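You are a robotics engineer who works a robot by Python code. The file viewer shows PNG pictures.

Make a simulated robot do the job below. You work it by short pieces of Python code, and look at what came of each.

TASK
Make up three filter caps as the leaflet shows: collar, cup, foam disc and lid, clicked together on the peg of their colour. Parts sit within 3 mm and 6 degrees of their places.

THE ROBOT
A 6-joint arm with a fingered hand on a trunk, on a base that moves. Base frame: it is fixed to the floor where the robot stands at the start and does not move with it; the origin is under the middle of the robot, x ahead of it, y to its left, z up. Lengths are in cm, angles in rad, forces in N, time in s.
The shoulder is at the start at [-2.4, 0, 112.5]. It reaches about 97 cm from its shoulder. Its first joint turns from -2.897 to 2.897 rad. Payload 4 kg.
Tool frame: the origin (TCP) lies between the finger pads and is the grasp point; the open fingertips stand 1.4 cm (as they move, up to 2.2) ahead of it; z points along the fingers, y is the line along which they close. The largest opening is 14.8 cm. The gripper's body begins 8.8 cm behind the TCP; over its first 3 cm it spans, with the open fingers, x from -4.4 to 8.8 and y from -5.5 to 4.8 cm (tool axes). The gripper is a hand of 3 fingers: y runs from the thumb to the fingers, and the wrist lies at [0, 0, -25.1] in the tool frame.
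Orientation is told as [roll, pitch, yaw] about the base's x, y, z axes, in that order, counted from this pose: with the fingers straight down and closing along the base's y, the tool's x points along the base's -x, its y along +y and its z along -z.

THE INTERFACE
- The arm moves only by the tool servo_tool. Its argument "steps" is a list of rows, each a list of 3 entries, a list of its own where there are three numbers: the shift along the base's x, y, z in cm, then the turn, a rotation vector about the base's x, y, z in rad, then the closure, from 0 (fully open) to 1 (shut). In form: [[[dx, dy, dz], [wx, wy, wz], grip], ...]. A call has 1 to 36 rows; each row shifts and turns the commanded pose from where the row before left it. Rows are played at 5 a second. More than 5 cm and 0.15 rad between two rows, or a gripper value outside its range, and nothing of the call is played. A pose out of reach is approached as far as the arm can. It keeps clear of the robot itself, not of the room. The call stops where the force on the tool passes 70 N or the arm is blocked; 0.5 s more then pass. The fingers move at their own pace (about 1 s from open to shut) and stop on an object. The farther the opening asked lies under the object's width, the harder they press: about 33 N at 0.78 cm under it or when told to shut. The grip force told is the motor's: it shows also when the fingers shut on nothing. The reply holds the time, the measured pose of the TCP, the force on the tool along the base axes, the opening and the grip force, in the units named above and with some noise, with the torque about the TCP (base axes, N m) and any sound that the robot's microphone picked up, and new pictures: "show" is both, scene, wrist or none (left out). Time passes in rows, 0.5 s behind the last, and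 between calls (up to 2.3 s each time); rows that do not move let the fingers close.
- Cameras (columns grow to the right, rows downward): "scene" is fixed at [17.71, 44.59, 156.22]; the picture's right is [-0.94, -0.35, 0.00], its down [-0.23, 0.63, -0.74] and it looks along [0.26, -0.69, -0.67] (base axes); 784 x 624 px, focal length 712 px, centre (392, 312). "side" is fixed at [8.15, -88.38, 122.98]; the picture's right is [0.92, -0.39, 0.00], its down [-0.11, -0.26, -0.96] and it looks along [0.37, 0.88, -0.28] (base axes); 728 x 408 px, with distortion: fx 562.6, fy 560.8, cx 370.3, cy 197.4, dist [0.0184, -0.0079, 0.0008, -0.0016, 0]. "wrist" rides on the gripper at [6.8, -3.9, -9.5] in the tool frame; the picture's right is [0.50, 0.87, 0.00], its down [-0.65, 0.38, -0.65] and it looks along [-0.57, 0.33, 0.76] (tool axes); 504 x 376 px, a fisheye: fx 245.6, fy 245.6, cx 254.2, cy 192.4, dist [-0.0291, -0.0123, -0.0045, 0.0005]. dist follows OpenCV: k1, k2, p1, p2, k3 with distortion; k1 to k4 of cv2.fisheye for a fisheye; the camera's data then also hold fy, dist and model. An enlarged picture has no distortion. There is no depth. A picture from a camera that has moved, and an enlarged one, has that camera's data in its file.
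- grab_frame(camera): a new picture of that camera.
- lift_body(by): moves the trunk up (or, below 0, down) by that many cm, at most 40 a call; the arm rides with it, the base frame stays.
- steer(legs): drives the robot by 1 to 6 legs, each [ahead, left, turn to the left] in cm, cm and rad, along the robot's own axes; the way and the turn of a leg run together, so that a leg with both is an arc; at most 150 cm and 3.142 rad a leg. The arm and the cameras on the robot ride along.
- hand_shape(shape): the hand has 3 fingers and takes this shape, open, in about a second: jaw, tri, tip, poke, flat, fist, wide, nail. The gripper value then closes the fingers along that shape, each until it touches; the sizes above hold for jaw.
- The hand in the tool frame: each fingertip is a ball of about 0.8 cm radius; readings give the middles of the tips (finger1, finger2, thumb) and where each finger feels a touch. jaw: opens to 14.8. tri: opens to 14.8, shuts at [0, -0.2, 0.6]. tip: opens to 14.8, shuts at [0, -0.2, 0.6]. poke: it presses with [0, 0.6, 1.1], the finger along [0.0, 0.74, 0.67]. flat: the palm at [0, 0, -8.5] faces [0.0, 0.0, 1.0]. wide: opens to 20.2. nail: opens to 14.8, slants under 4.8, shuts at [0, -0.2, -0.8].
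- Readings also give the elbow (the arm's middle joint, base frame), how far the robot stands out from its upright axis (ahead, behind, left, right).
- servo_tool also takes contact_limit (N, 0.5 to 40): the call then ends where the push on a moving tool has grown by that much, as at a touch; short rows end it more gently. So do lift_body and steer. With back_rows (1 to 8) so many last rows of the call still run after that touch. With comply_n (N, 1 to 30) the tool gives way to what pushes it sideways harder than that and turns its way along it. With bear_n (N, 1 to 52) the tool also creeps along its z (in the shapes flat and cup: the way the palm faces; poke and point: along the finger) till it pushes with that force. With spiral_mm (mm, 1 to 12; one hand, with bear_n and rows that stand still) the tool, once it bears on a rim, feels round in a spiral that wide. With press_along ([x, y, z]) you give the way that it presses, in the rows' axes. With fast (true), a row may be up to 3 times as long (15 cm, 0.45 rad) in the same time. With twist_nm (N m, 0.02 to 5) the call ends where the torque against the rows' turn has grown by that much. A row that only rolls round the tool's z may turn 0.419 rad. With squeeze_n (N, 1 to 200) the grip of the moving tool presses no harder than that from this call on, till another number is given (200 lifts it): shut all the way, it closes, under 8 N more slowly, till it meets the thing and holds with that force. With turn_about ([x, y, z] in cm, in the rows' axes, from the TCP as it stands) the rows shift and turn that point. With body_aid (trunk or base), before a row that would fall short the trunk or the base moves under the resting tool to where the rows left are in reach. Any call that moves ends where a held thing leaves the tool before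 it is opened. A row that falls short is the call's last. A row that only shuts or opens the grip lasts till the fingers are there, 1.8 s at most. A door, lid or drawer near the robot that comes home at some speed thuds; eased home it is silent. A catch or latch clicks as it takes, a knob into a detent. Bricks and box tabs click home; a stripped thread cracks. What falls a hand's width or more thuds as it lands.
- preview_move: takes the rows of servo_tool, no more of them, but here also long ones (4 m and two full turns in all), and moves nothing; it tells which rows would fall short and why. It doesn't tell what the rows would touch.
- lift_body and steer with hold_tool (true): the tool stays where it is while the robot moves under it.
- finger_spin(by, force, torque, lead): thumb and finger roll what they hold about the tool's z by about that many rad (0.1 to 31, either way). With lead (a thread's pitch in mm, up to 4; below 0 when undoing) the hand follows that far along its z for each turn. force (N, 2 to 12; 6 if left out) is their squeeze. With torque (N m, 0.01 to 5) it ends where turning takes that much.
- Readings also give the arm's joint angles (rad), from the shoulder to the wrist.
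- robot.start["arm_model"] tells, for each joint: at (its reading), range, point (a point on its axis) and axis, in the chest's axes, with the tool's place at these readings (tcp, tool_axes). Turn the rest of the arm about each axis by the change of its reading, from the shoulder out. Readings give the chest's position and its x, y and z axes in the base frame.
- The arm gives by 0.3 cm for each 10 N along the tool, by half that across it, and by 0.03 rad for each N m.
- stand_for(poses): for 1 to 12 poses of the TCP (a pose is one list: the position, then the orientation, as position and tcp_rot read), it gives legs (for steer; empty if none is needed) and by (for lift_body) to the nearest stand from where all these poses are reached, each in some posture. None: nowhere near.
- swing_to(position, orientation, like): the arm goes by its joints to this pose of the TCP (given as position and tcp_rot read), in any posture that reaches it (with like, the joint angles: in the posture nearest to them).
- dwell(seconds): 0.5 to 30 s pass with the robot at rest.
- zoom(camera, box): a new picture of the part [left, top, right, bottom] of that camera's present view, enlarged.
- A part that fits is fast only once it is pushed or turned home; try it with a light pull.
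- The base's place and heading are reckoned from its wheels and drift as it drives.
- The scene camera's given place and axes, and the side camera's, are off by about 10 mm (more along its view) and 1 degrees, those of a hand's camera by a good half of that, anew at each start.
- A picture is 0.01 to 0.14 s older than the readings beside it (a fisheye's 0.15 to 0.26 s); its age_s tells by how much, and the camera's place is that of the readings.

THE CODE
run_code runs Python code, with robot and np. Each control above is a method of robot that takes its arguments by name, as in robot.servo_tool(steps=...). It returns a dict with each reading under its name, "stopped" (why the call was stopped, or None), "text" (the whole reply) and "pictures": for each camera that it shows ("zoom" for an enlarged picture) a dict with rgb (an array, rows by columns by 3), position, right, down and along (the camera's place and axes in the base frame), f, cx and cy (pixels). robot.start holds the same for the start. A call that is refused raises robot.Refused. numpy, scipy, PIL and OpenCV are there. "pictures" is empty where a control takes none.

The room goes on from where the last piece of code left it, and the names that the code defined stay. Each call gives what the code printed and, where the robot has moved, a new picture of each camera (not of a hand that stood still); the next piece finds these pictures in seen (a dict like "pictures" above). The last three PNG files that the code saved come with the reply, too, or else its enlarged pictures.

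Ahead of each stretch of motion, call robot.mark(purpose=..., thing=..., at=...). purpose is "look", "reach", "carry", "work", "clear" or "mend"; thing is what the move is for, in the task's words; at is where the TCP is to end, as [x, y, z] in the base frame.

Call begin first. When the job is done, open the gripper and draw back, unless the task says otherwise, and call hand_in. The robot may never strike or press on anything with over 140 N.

Request:
begin()

```text
The code runs in /workdir/runs/start0.
clock: 0.0
position: [21.86, -33.16, 115.89]
tcp_rot: [0.0, 0.0, 0.0]
wrist_force: [0.4, -0.3, -0.6]
ft_torque: [0.01, 0.02, -0.01]
grip_width: 14.8
grip_force: 0.1
shape: jaw
fingertips: [[7.16, 4.1, 0.65], [-7.09, 4.16, 0.59], [0.06, -8.19, 0.62]]
joint angles: [1.021, 0.023, 0.0, 1.833, 0.12, 1.22, -2.63]
elbow: [5.02, -4.23, 149.28]
trunk travel left (down, up): [-27.5, 4.2]
robot x, y, heading: [-0.15, -0.04, -0.0]
stands out: [30.1, 27.8, 35.6, 42.2]
chest position: [-5.51, 0.01, 112.91]
chest axes: [[0.9912, 0.0, -0.1322], [0.0, 1.0, 0.0], [0.1322, 0.0, 0.9912]]
at 0 s; pictures: scene, wrist, side
```

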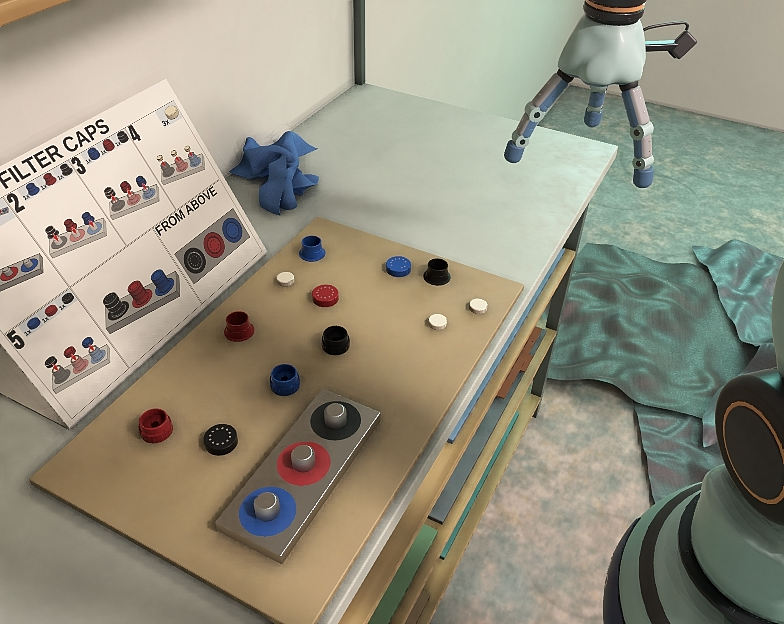

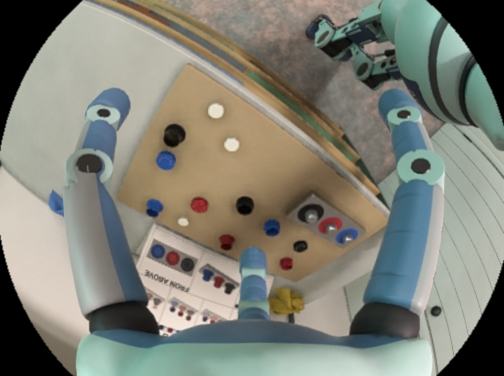

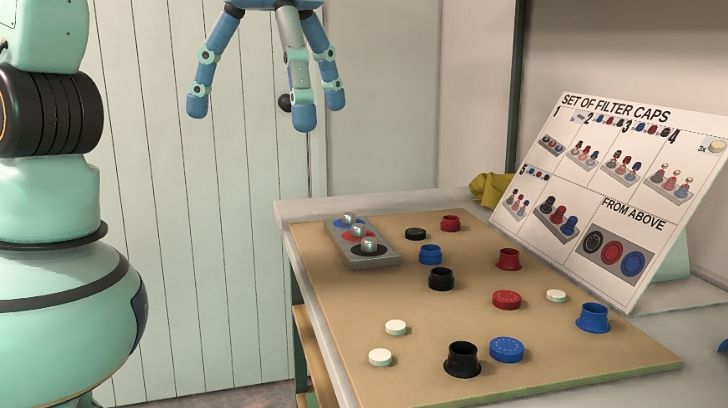

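```python
import pickle, json
from PIL import Image
print(robot.start.keys())
print(robot.start['arm_model'])
for k,v in robot.start['pictures'].items():
    print(k,{a:b for a,b in v.items() if a!='rgb'})
r=robot.zoom(camera='scene',box=[0,70,280,430])
Image.fromarray(r['pictures']['zoom']['rgb']).save('z1.png')
print({a:b for a,b in r['pictures']['zoom'].items() if a!='rgb'}, r['pictures']['zoom']['rgb'].shape)
r=robot.zoom(camera='side',box=[480,80,728,320])
Image.fromarray(r['pictures']['zoom']['rgb']).save('z2.png')
print({a:b for a,b in r['pictures']['zoom'].items() if a!='rgb'}, r['pictures']['zoom']['rgb'].shape)
```

```text
dict_keys(['stopped', 'text', 'clock', 'position', 'tcp_rot', 'wrist_force', 'ft_torque', 'grip_width', 'grip_force', 'shape', 'fingertips', 'joint angles', 'elbow', 'trunk travel left (down, up)', 'robot x, y, heading', 'stands out', 'chest position', 'chest axes', 'pictures', 'arm_model'])
{'at': [1.02102, 0.02217, 0.0, 1.83207, 0.12095, 1.21964, -2.62986], 'range': [[-2.86234, 2.86234], [-1.46608, 2.05949], [0.0, 0.0], [0.03491, 2.56563], [-2.86234, 2.86234], [-2.00713, 2.00713], [-3.00197, 3.00197]], 'point': [[3.0, 0.0, -16.75], [3.0, 0.0, 0.0], [3.13, -0.21, 11.23], [5.42, -3.95, 37.35], [11.52, -13.91, 37.9], [23.31, -33.15, 31.33], [24.24, -33.15, 24.39]], 'axis': [[0.0, 0.0, -1.0], [0.8527, 0.5224, 0.0], [0.0, 0.0, 0.0], [0.8527, 0.5224, 0.0], [0.5016, -0.8186, -0.2797], [0.8641, 0.4899, 0.1158], [0.1329, -0.0001, -0.9911]], 'slides': [False, False, False, False, False, False, False], 'tcp': [26.64, -33.15, 6.48], 'tool_axes': [[-0.9911, -0.0002, -0.1329], [-0.0002, 1.0, -0.0002], [0.1329, -0.0001, -0.9911]]}
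scene {'position': array([ 17.71,  44.59, 156.22]), 'right': array([-0.9378, -0.3471,  0.    ]), 'down': array([-0.2342,  0.6328, -0.7381]), 'along': array([ 0.2562, -0.6922, -0.6747]), 'f': 711.8, 'cx': 392.0, 'cy': 312.0, 'age_s': 0.027}
wrist {'position': array([ 15.1 , -37.  , 125.37]), 'right': array([-4.994e-01,  8.664e-01,  4.000e-04]), 'down': array([0.6558, 0.3777, 0.6536]), 'along': array([ 0.5661,  0.3266, -0.7568]), 'f': 245.6, 'cx': 254.2, 'cy': 192.4, 'fy': 245.6, 'dist': array([-0.0291, -0.0123, -0.0045,  0.0005]), 'model': 'fisheye', 'age_s': 0.205}
side {'position': array([  8.15, -88.38, 122.98]), 'right': array([ 0.9225, -0.3861,  0.    ]), 'down': array([-0.1091, -0.2607, -0.9592]), 'along': array([ 0.3703,  0.8849, -0.2826]), 'f': 562.6, 'cx': 370.3, 'cy': 197.4, 'fy': 560.8, 'dist': array([ 0.0184, -0.0079,  0.0008, -0.0016,  0.    ]), 'model': 'radial', 'age_s': 0.021}
{'position': array([ 17.71,  44.59, 156.22]), 'right': array([-0.9378, -0.3471,  0.    ]), 'down': array([-0.2342,  0.6328, -0.7381]), 'along': array([ 0.2562, -0.6922, -0.6747]), 'f': 1233.8, 'cx': 679.5, 'cy': 419.5, 'age_s': 0.027} (624, 784, 3)
{'position': array([  8.15, -88.38, 122.98]), 'right': array([ 0.9225, -0.3861,  0.    ]), 'down': array([-0.1091, -0.2607, -0.9592]), 'along': array([ 0.3703,  0.8849, -0.2826]), 'f': 955.7, 'cx': 83.5, 'cy': 200.0, 'age_s': 0.021} (409, 728, 3)
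at 0 s; pictures: z1.png, z2.png
```

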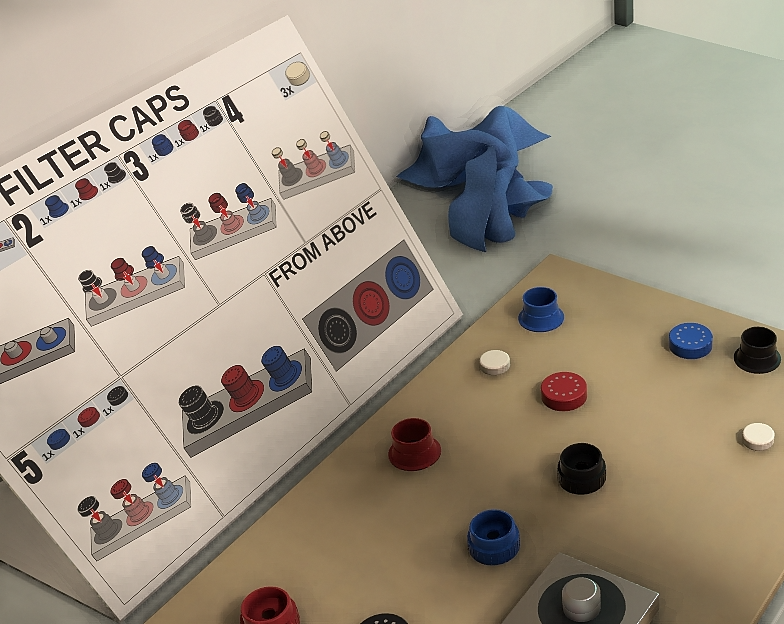

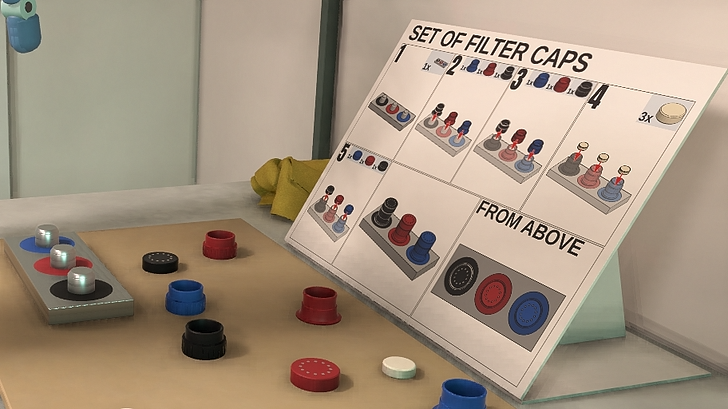

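```python
def Z(cam,box,name):
    r=robot.zoom(camera=cam,box=box)
    p=r['pictures']['zoom']
    Image.fromarray(p['rgb']).save(name)
    return p
Z('scene',[0,160,130,270],'z1.png')
Z('scene',[80,100,210,220],'z2.png')
Z('scene',[10,280,170,400],'z3.png')
```

```text
at 0 s; pictures: z1.png, z2.png, z3.png
```

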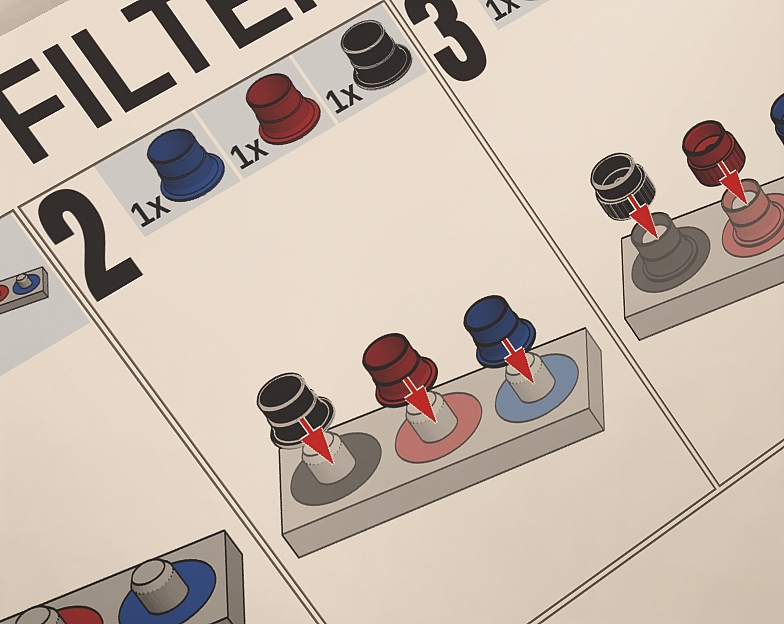

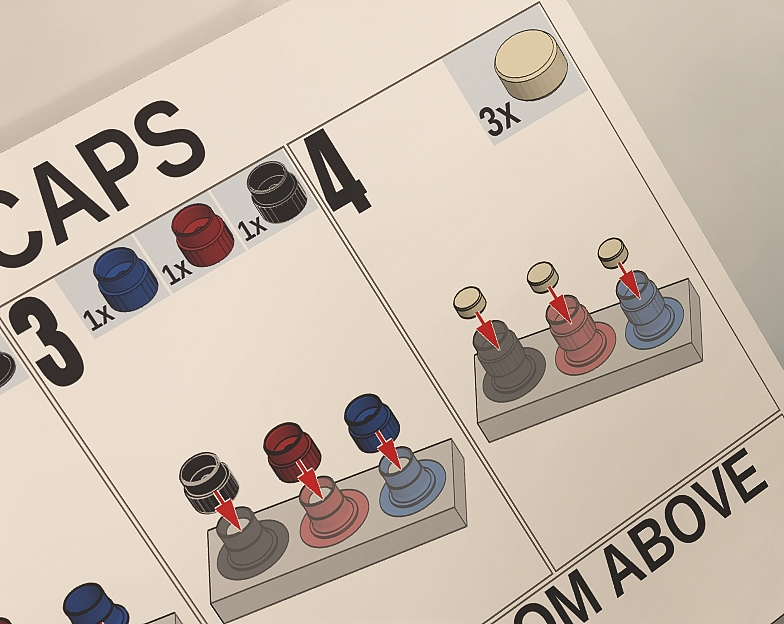

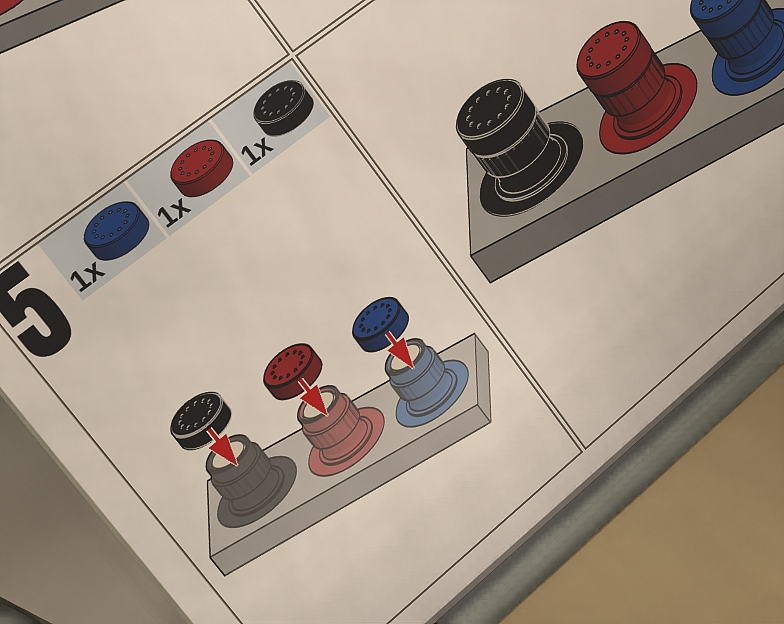

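```python
Z('scene',[125,375,255,475],'z1.png')
Z('scene',[215,300,355,405],'z2.png')
Z('scene',[270,220,500,340],'z3.png')
```

```text
at 0 s; pictures: z1.png, z2.png, z3.png
```

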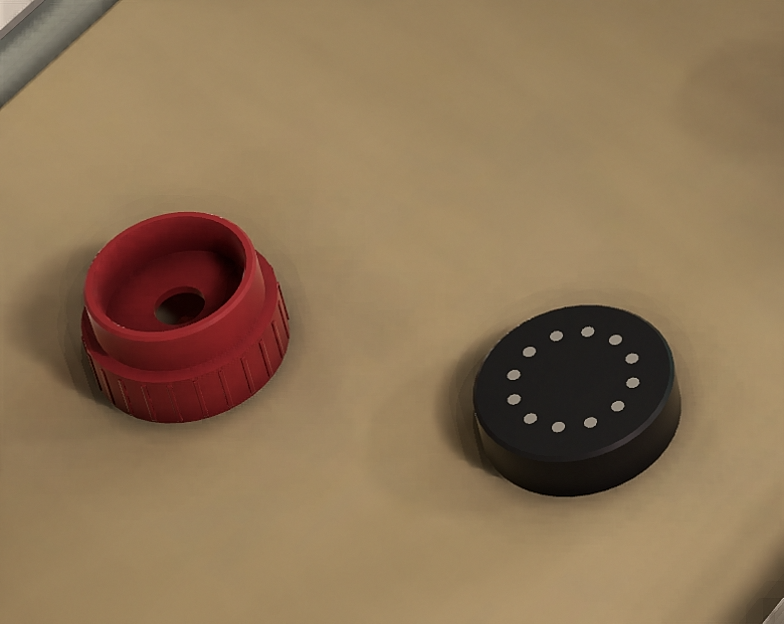

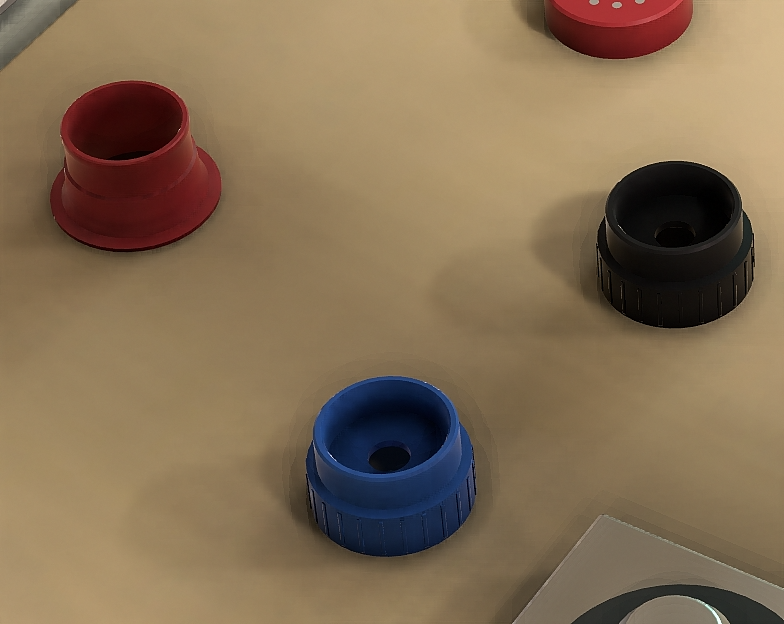

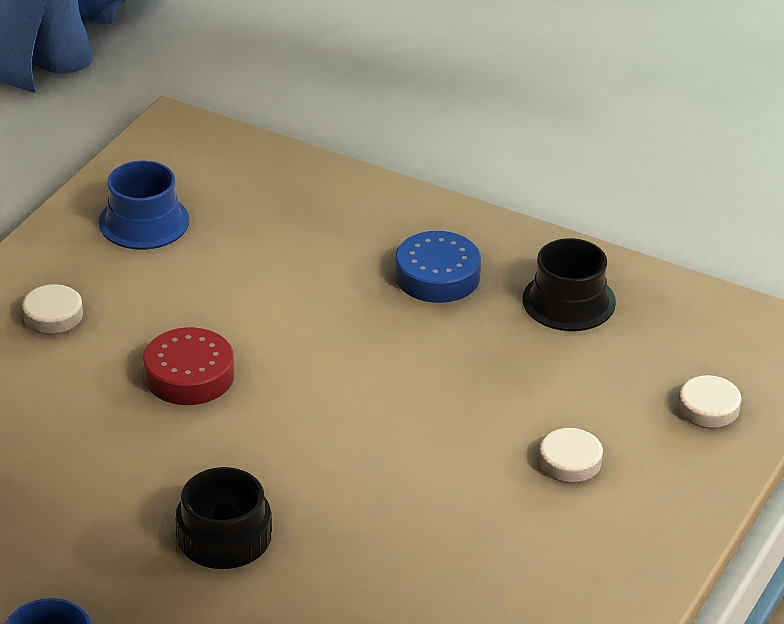

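```python
Z('scene',[205,380,395,570],'z1.png')
Z('side',[310,200,470,295],'z2.png')
Z('side',[350,270,630,395],'z3.png')
```

```text
at 0 s; pictures: z1.png, z2.png, z3.png
```

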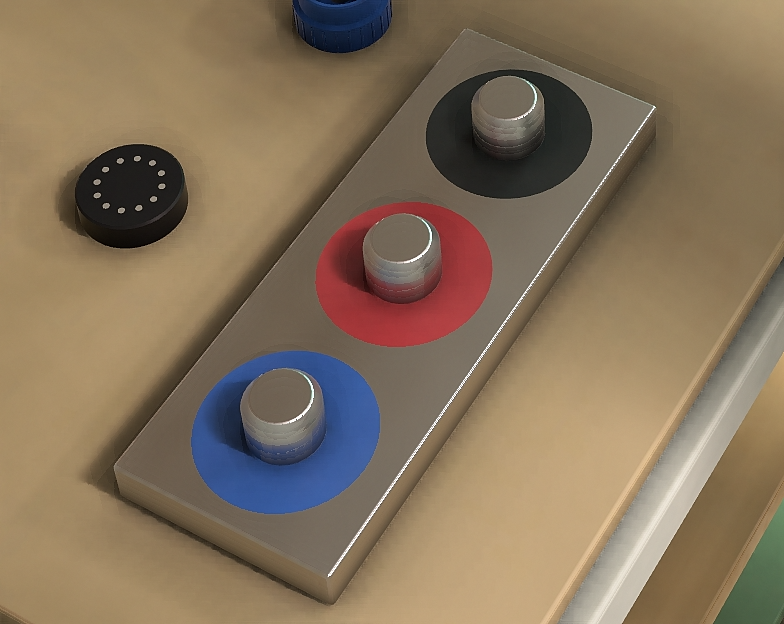

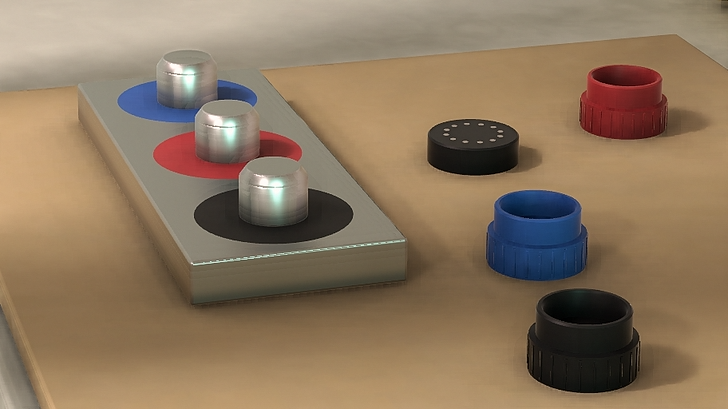

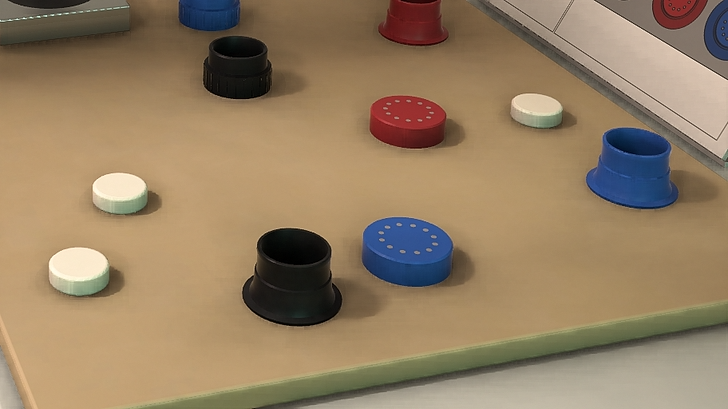

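```python
import cv2, os
from scipy.optimize import least_squares
from scipy.spatial.transform import Rotation as Rot
from scipy import ndimage as ndi
S0=robot.start['pictures']
px={ # scene, side
'peg_b':((266,505),(349,219)),'peg_r':((302,458),(359,231)),'peg_k':((335,415),(369,245)),
'col_r':((239,326),(508,259)),'col_b':((312,248),(593,318)),'col_k':((437,271),(462,359)),
'cup_r':((156,426),(450,223)),'cup_b':((285,379),(430,254)),'cup_k':((335,340),(441,278)),
'lid_r':((325,295),(506,299)),'lid_b':((398,266),(506,349)),'lid_k':((221,439),(415,233)),
'foam1':((286,279),(555,295)),'foam2':((438,321),(395,327)),'foam3':((478,305),(380,356)),
'f1':((513,153),(335,100)),'f2':((643,178),(197,107)),'th':((592,117),(304,121))}
def ray(c,uv):
    u,v=uv
    x=(u-c['cx'])/c['f']; y=(v-c['cy'])/c.get('fy',c['f'])
    d=c['right']*x+c['down']*y+c['along']
    return c['position'],d/np.linalg.norm(d)
def tri(rays):
    A=np.zeros((3,3));b=np.zeros(3)
    for o,d in rays:
        M=np.eye(3)-np.outer(d,d);A+=M;b+=M@o
    p=np.linalg.solve(A,b)
    return p,[np.linalg.norm(np.cross(p-o,d)) for o,d in rays]
for k,(a,b) in px.items():
    p,e=tri([ray(S0['scene'],a),ray(S0['side'],b)])
    print(k,p.round(2),np.round(e,2))
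ZI={}
for k,(a,b) in px.items():
    r=robot.zoom(camera='scene',box=[a[0]-65,a[1]-52,a[0]+65,a[1]+52]); ZI[k,'scene']=r['pictures']['zoom']
    bb=[b[0]-60,b[1]-34,b[0]+60,b[1]+34]
    r=robot.zoom(camera='side',box=bb); ZI[k,'side']=r['pictures']['zoom']
print(r['text'])
print({a:b for a,b in ZI['f1','side'].items() if a!='rgb'})
print({a:b for a,b in ZI['f1','scene'].items() if a!='rgb'})
pickle.dump(ZI,open('ZI.pkl','wb'))
Z('scene',[490,0,720,200],'z1.png')
Z('side',[170,0,370,140],'z2.png')
p=Z('wrist',[110,60,390,300],'z3.png')
print({a:b for a,b in p.items() if a!='rgb'})
```

```text
peg_b [44.99  9.11 88.18] [0.58 0.58]
peg_r [44.17  2.04 88.1 ] [0.46 0.46]
peg_k [43.17 -5.14 88.07] [0.45 0.45]
col_r [ 63.39 -16.52  86.47] [0.16 0.16]
col_b [ 61.88 -37.34  86.05] [0.03 0.03]
col_k [ 40.89 -38.73  85.9 ] [0.22 0.22]
cup_r [63.82  3.03 86.68] [0.29 0.29]
cup_b [52.5  -9.56 86.55] [0.3 0.3]
cup_k [ 49.41 -18.69  86.41] [0.23 0.23]
lid_r [ 55.07 -27.6   85.79] [0.15 0.15]
lid_b [ 47.32 -38.37  85.46] [0.12 0.12]
lid_k [55.47  1.74 86.21] [0.38 0.38]
foam1 [ 62.49 -29.19  85.66] [0.02 0.02]
foam2 [ 37.24 -28.21  85.53] [0.37 0.37]
foam3 [ 32.7  -33.7   85.44] [0.41 0.41]
f1 [ 29.6  -26.68 115.49] [0.03 0.03]
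f2 [ 14.85 -26.35 115.44] [0.55 0.55]
th [ 22.5  -38.76 115.24] [0.16 0.16]
5.99 times; it has an f, cx and cy of its own
{'position': array([  8.15, -88.38, 122.98]), 'right': array([ 0.9225, -0.3861,  0.    ]), 'down': array([-0.1091, -0.2607, -0.9592]), 'along': array([ 0.3703,  0.8849, -0.2826]), 'f': 3370.8, 'cx': 575.0, 'cy': 789.4, 'age_s': 0.021}
{'position': array([ 17.71,  44.59, 156.22]), 'right': array([-0.9378, -0.3471,  0.    ]), 'down': array([-0.2342,  0.6328, -0.7381]), 'along': array([ 0.2562, -0.6922, -0.6747]), 'f': 4270.7, 'cx': -334.0, 'cy': 1266.0, 'age_s': 0.027}
{'position': array([ 15.1 , -37.  , 125.37]), 'right': array([-4.994e-01,  8.664e-01,  4.000e-04]), 'down': array([0.6558, 0.3777, 0.6536]), 'along': array([ 0.5661,  0.3266, -0.7568]), 'f': 333.4, 'cx': 262.2, 'cy': 279.8, 'age_s': 0.205}
at 0 s; pictures: z1.png, z2.png, z3.png
```

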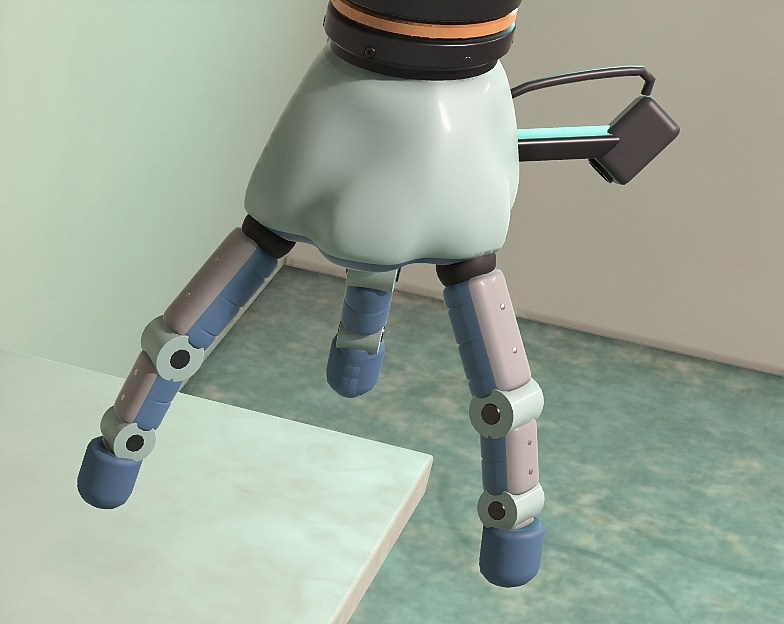

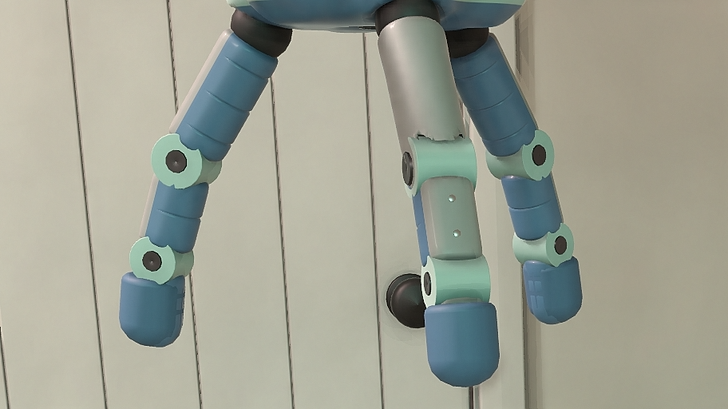

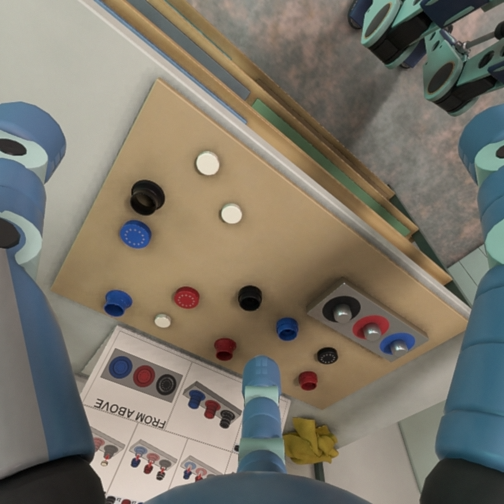

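```python
def proj(c,P):
    d=np.atleast_2d(P)-c['position']
    z=d@c['along']
    return np.stack([c['cx']+c['f']*(d@c['right'])/z,c['cy']+c['f']*(d@c['down'])/z],-1)
def crop(p,w=260,h=260,s=2,ctr=None):
    im=p['rgb'];H,W=im.shape[:2]
    cx,cy=ctr if ctr is not None else (W//2,H//2)
    c=cv2.getRectSubPix(im,(w,h),(float(cx),float(cy)))
    return cv2.resize(c,None,fx=s,fy=s,interpolation=cv2.INTER_CUBIC)
for n,ks in [('z1.png',['col_b','cup_b','lid_b']),('z2.png',['peg_k','foam3','col_r']),('z3.png',['f1','f2','th'])]:
    rows=[np.hstack([crop(ZI[k,c]) for k in ks]) for c in ('scene','side')]
    Image.fromarray(np.vstack(rows)).save(n)
```

```text
at 0 s; pictures: z1.png, z2.png, z3.png
```

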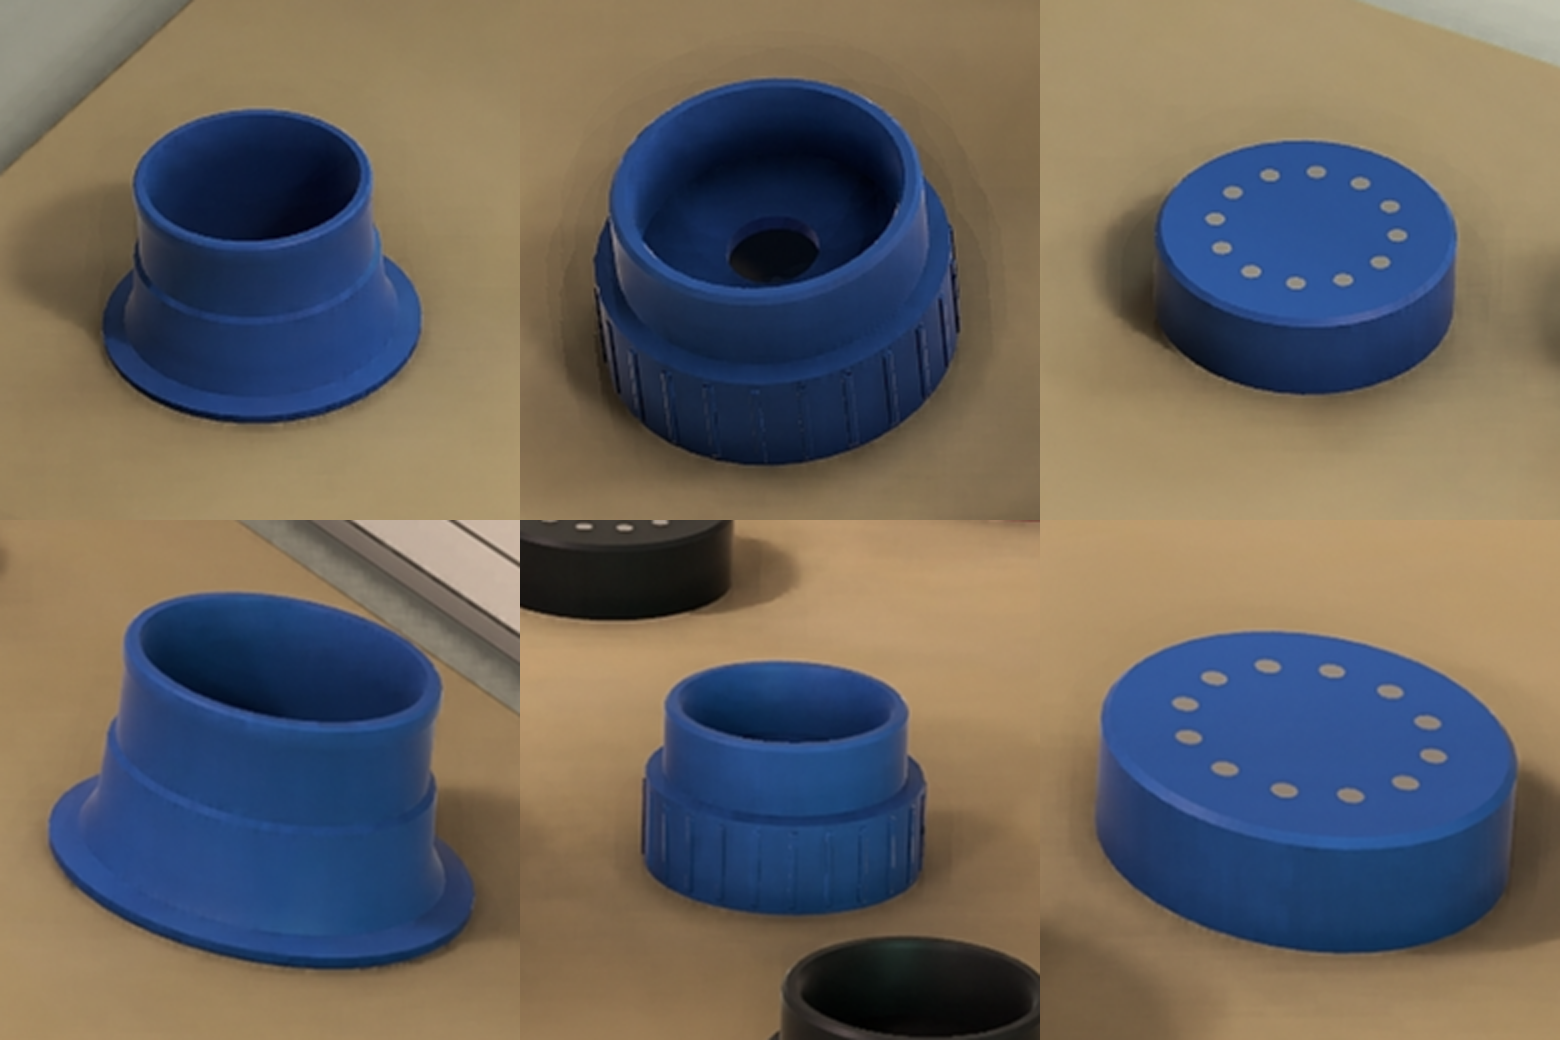

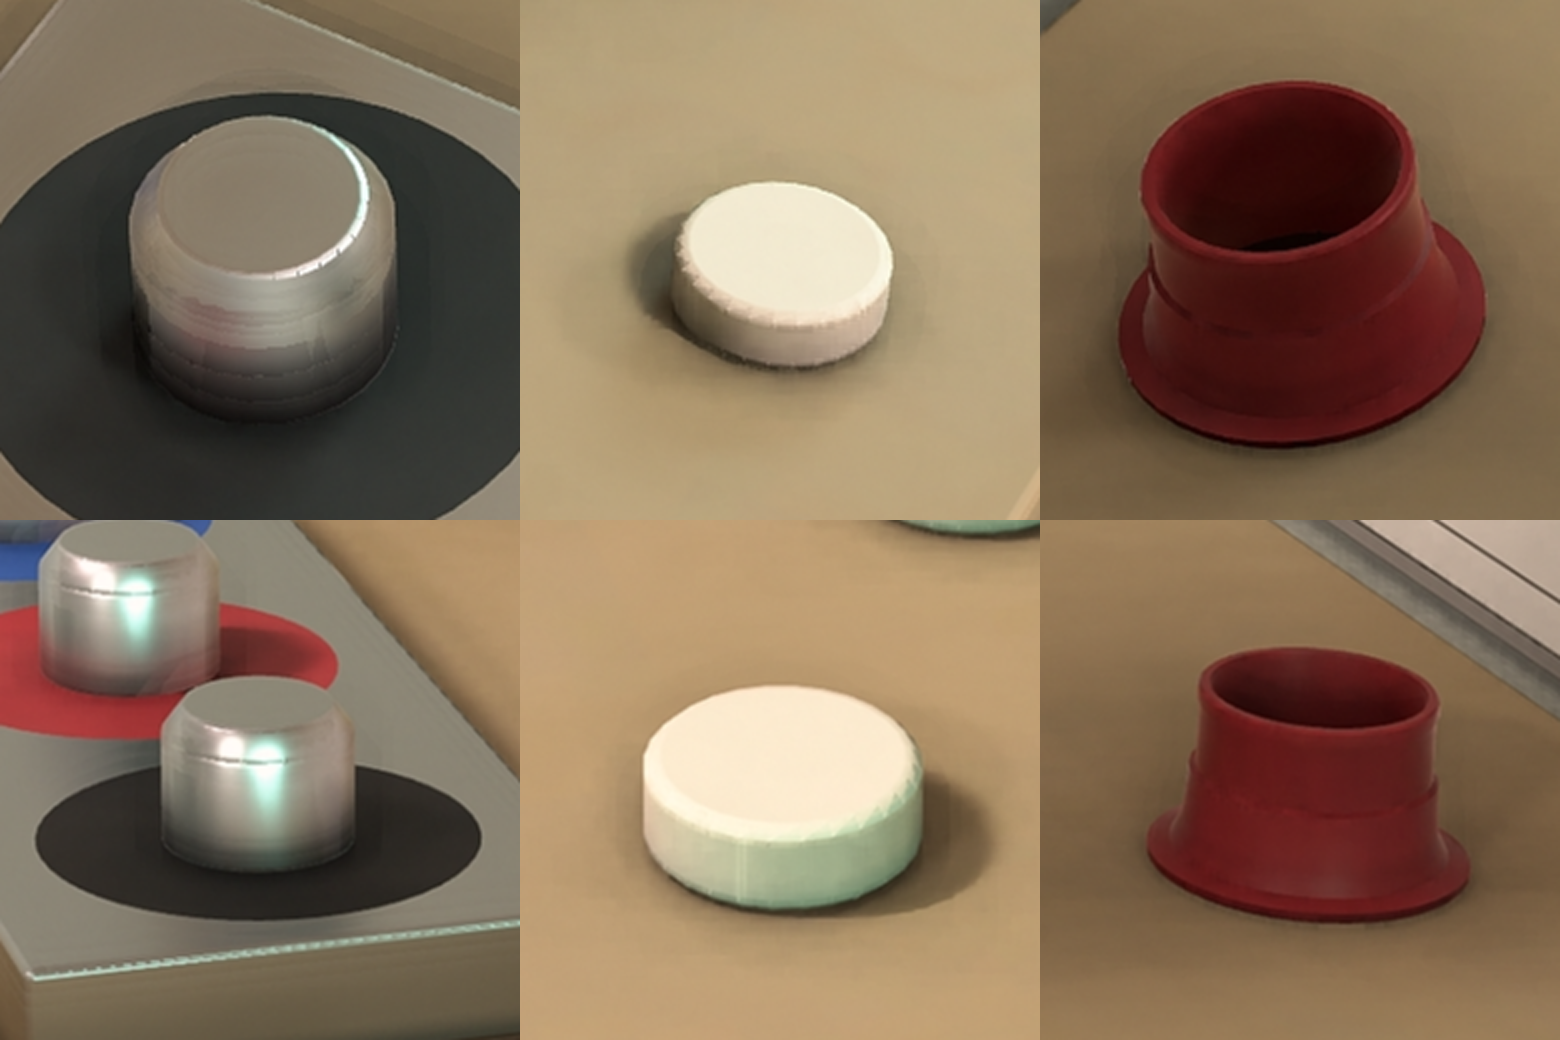

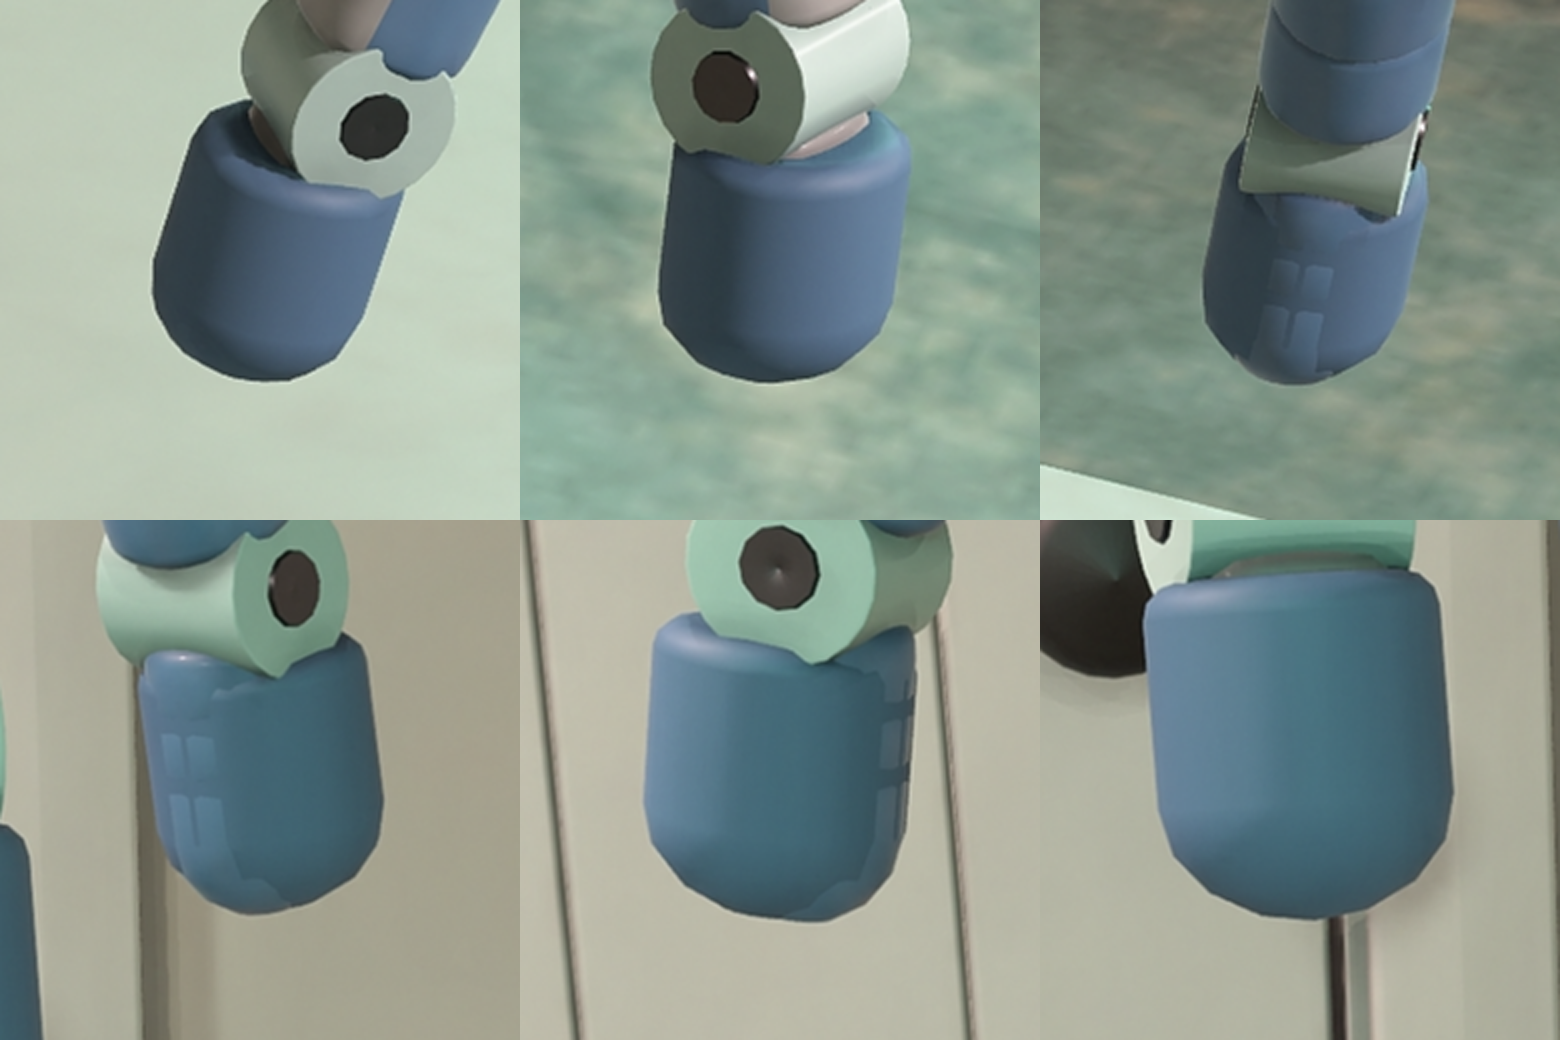

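```python
def score(im,kind):
    f=im.astype(np.float32)+4
    R,G,B=f[...,0],f[...,1],f[...,2]
    if kind=='b': return (B-R)/(B+R)+0.0      # >0.1 blue
    if kind=='r': return (R-G)/(R+G)-0.27
    if kind=='k': return (62-np.maximum(np.maximum(R,G),B))/100
    if kind=='w': return (B-0.0*R-150)/100
def outline(p,kind,ctr=None,th=0.0,ins=None):
    im=p['rgb'];H,W=im.shape[:2]
    s=cv2.GaussianBlur(score(im,kind),(0,0),0.8)
    m=(s>th).astype(np.uint8)
    m=cv2.morphologyEx(m,cv2.MORPH_OPEN,np.ones((3,3),np.uint8))
    m=ndi.binary_fill_holes(m).astype(np.uint8)
    n,lab,st,cen=cv2.connectedComponentsWithStats(m)
    if ctr is None: ctr=(W/2,H/2)
    best=min([i for i in range(1,n) if st[i,4]>800],key=lambda i:np.hypot(*(cen[i]-ctr)))
    cs,_=cv2.findContours((lab==best).astype(np.uint8),cv2.RETR_EXTERNAL,cv2.CHAIN_APPROX_NONE)
    c=max(cs,key=len)[:,0,:].astype(float)
    cs_=ndi.gaussian_filter1d(c,3,axis=0,mode='wrap')
    t=np.roll(cs_,-2,0)-np.roll(cs_,2,0);t/=np.linalg.norm(t,axis=1)[:,None]+1e-9
    nn=np.stack([-t[:,1],t[:,0]],1)
    pts,g=edge_search(im,cs_[::3],nn[::3],3.5)
    return pts
def edge_search(im,P,N,rng,sig=0.8):
    f=cv2.GaussianBlur(im.astype(np.float32),(0,0),sig)
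    ts=np.arange(-rng-0.5,rng+0.51,0.25)
    X=P[:,None,0]+N[:,None,0]*ts;Y=P[:,None,1]+N[:,None,1]*ts
    v=np.stack([ndi.map_coordinates(f[...,i],[Y,X],order=3,mode='nearest') for i in range(3)],-1)
    g=np.linalg.norm(v[:,4:]-v[:,:-4],axis=-1)
    i=g.argmax(1);tt=ts[2:-2][i]
    return P+N*tt[:,None],g.max(1)
OL={}
for k in px:
    if k in('f1','f2','th'): continue
    for c in('scene','side'):
        kind='w' if k.startswith('foam') else k[-1]
        th=0.0
        if kind=='w': th=-0.1
        if k=='peg_k': th=-0.12
        try: OL[k,c]=outline(ZI[k,c],kind,th=th)
        except Exception as e: print(k,c,e)
def draw(p,ptsl,w=400,h=330,s=1,cols=((0,255,0),(255,255,0),(255,0,255))):
    im=p['rgb'].copy()
    for pts,col in zip(ptsl,cols):
        for x,y in pts:
            xi,yi=int(round(x)),int(round(y))
            if 0<=xi<im.shape[1] and 0<=yi<im.shape[0]: im[yi,xi]=col
    return crop({'rgb':im},w,h,s)
ks=[k for k in px if (k,'scene') in OL]
for n,c in(('z1.png','scene'),('z2.png','side')):
    t=[draw(ZI[k,c],[OL.get((k,c),[])]) for k in ks]
    Image.fromarray(np.vstack([np.hstack(t[i*3:i*3+3]) for i in range(5)])).save(n)
```

```text
at 0 s; pictures: z1.png, z2.png
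```

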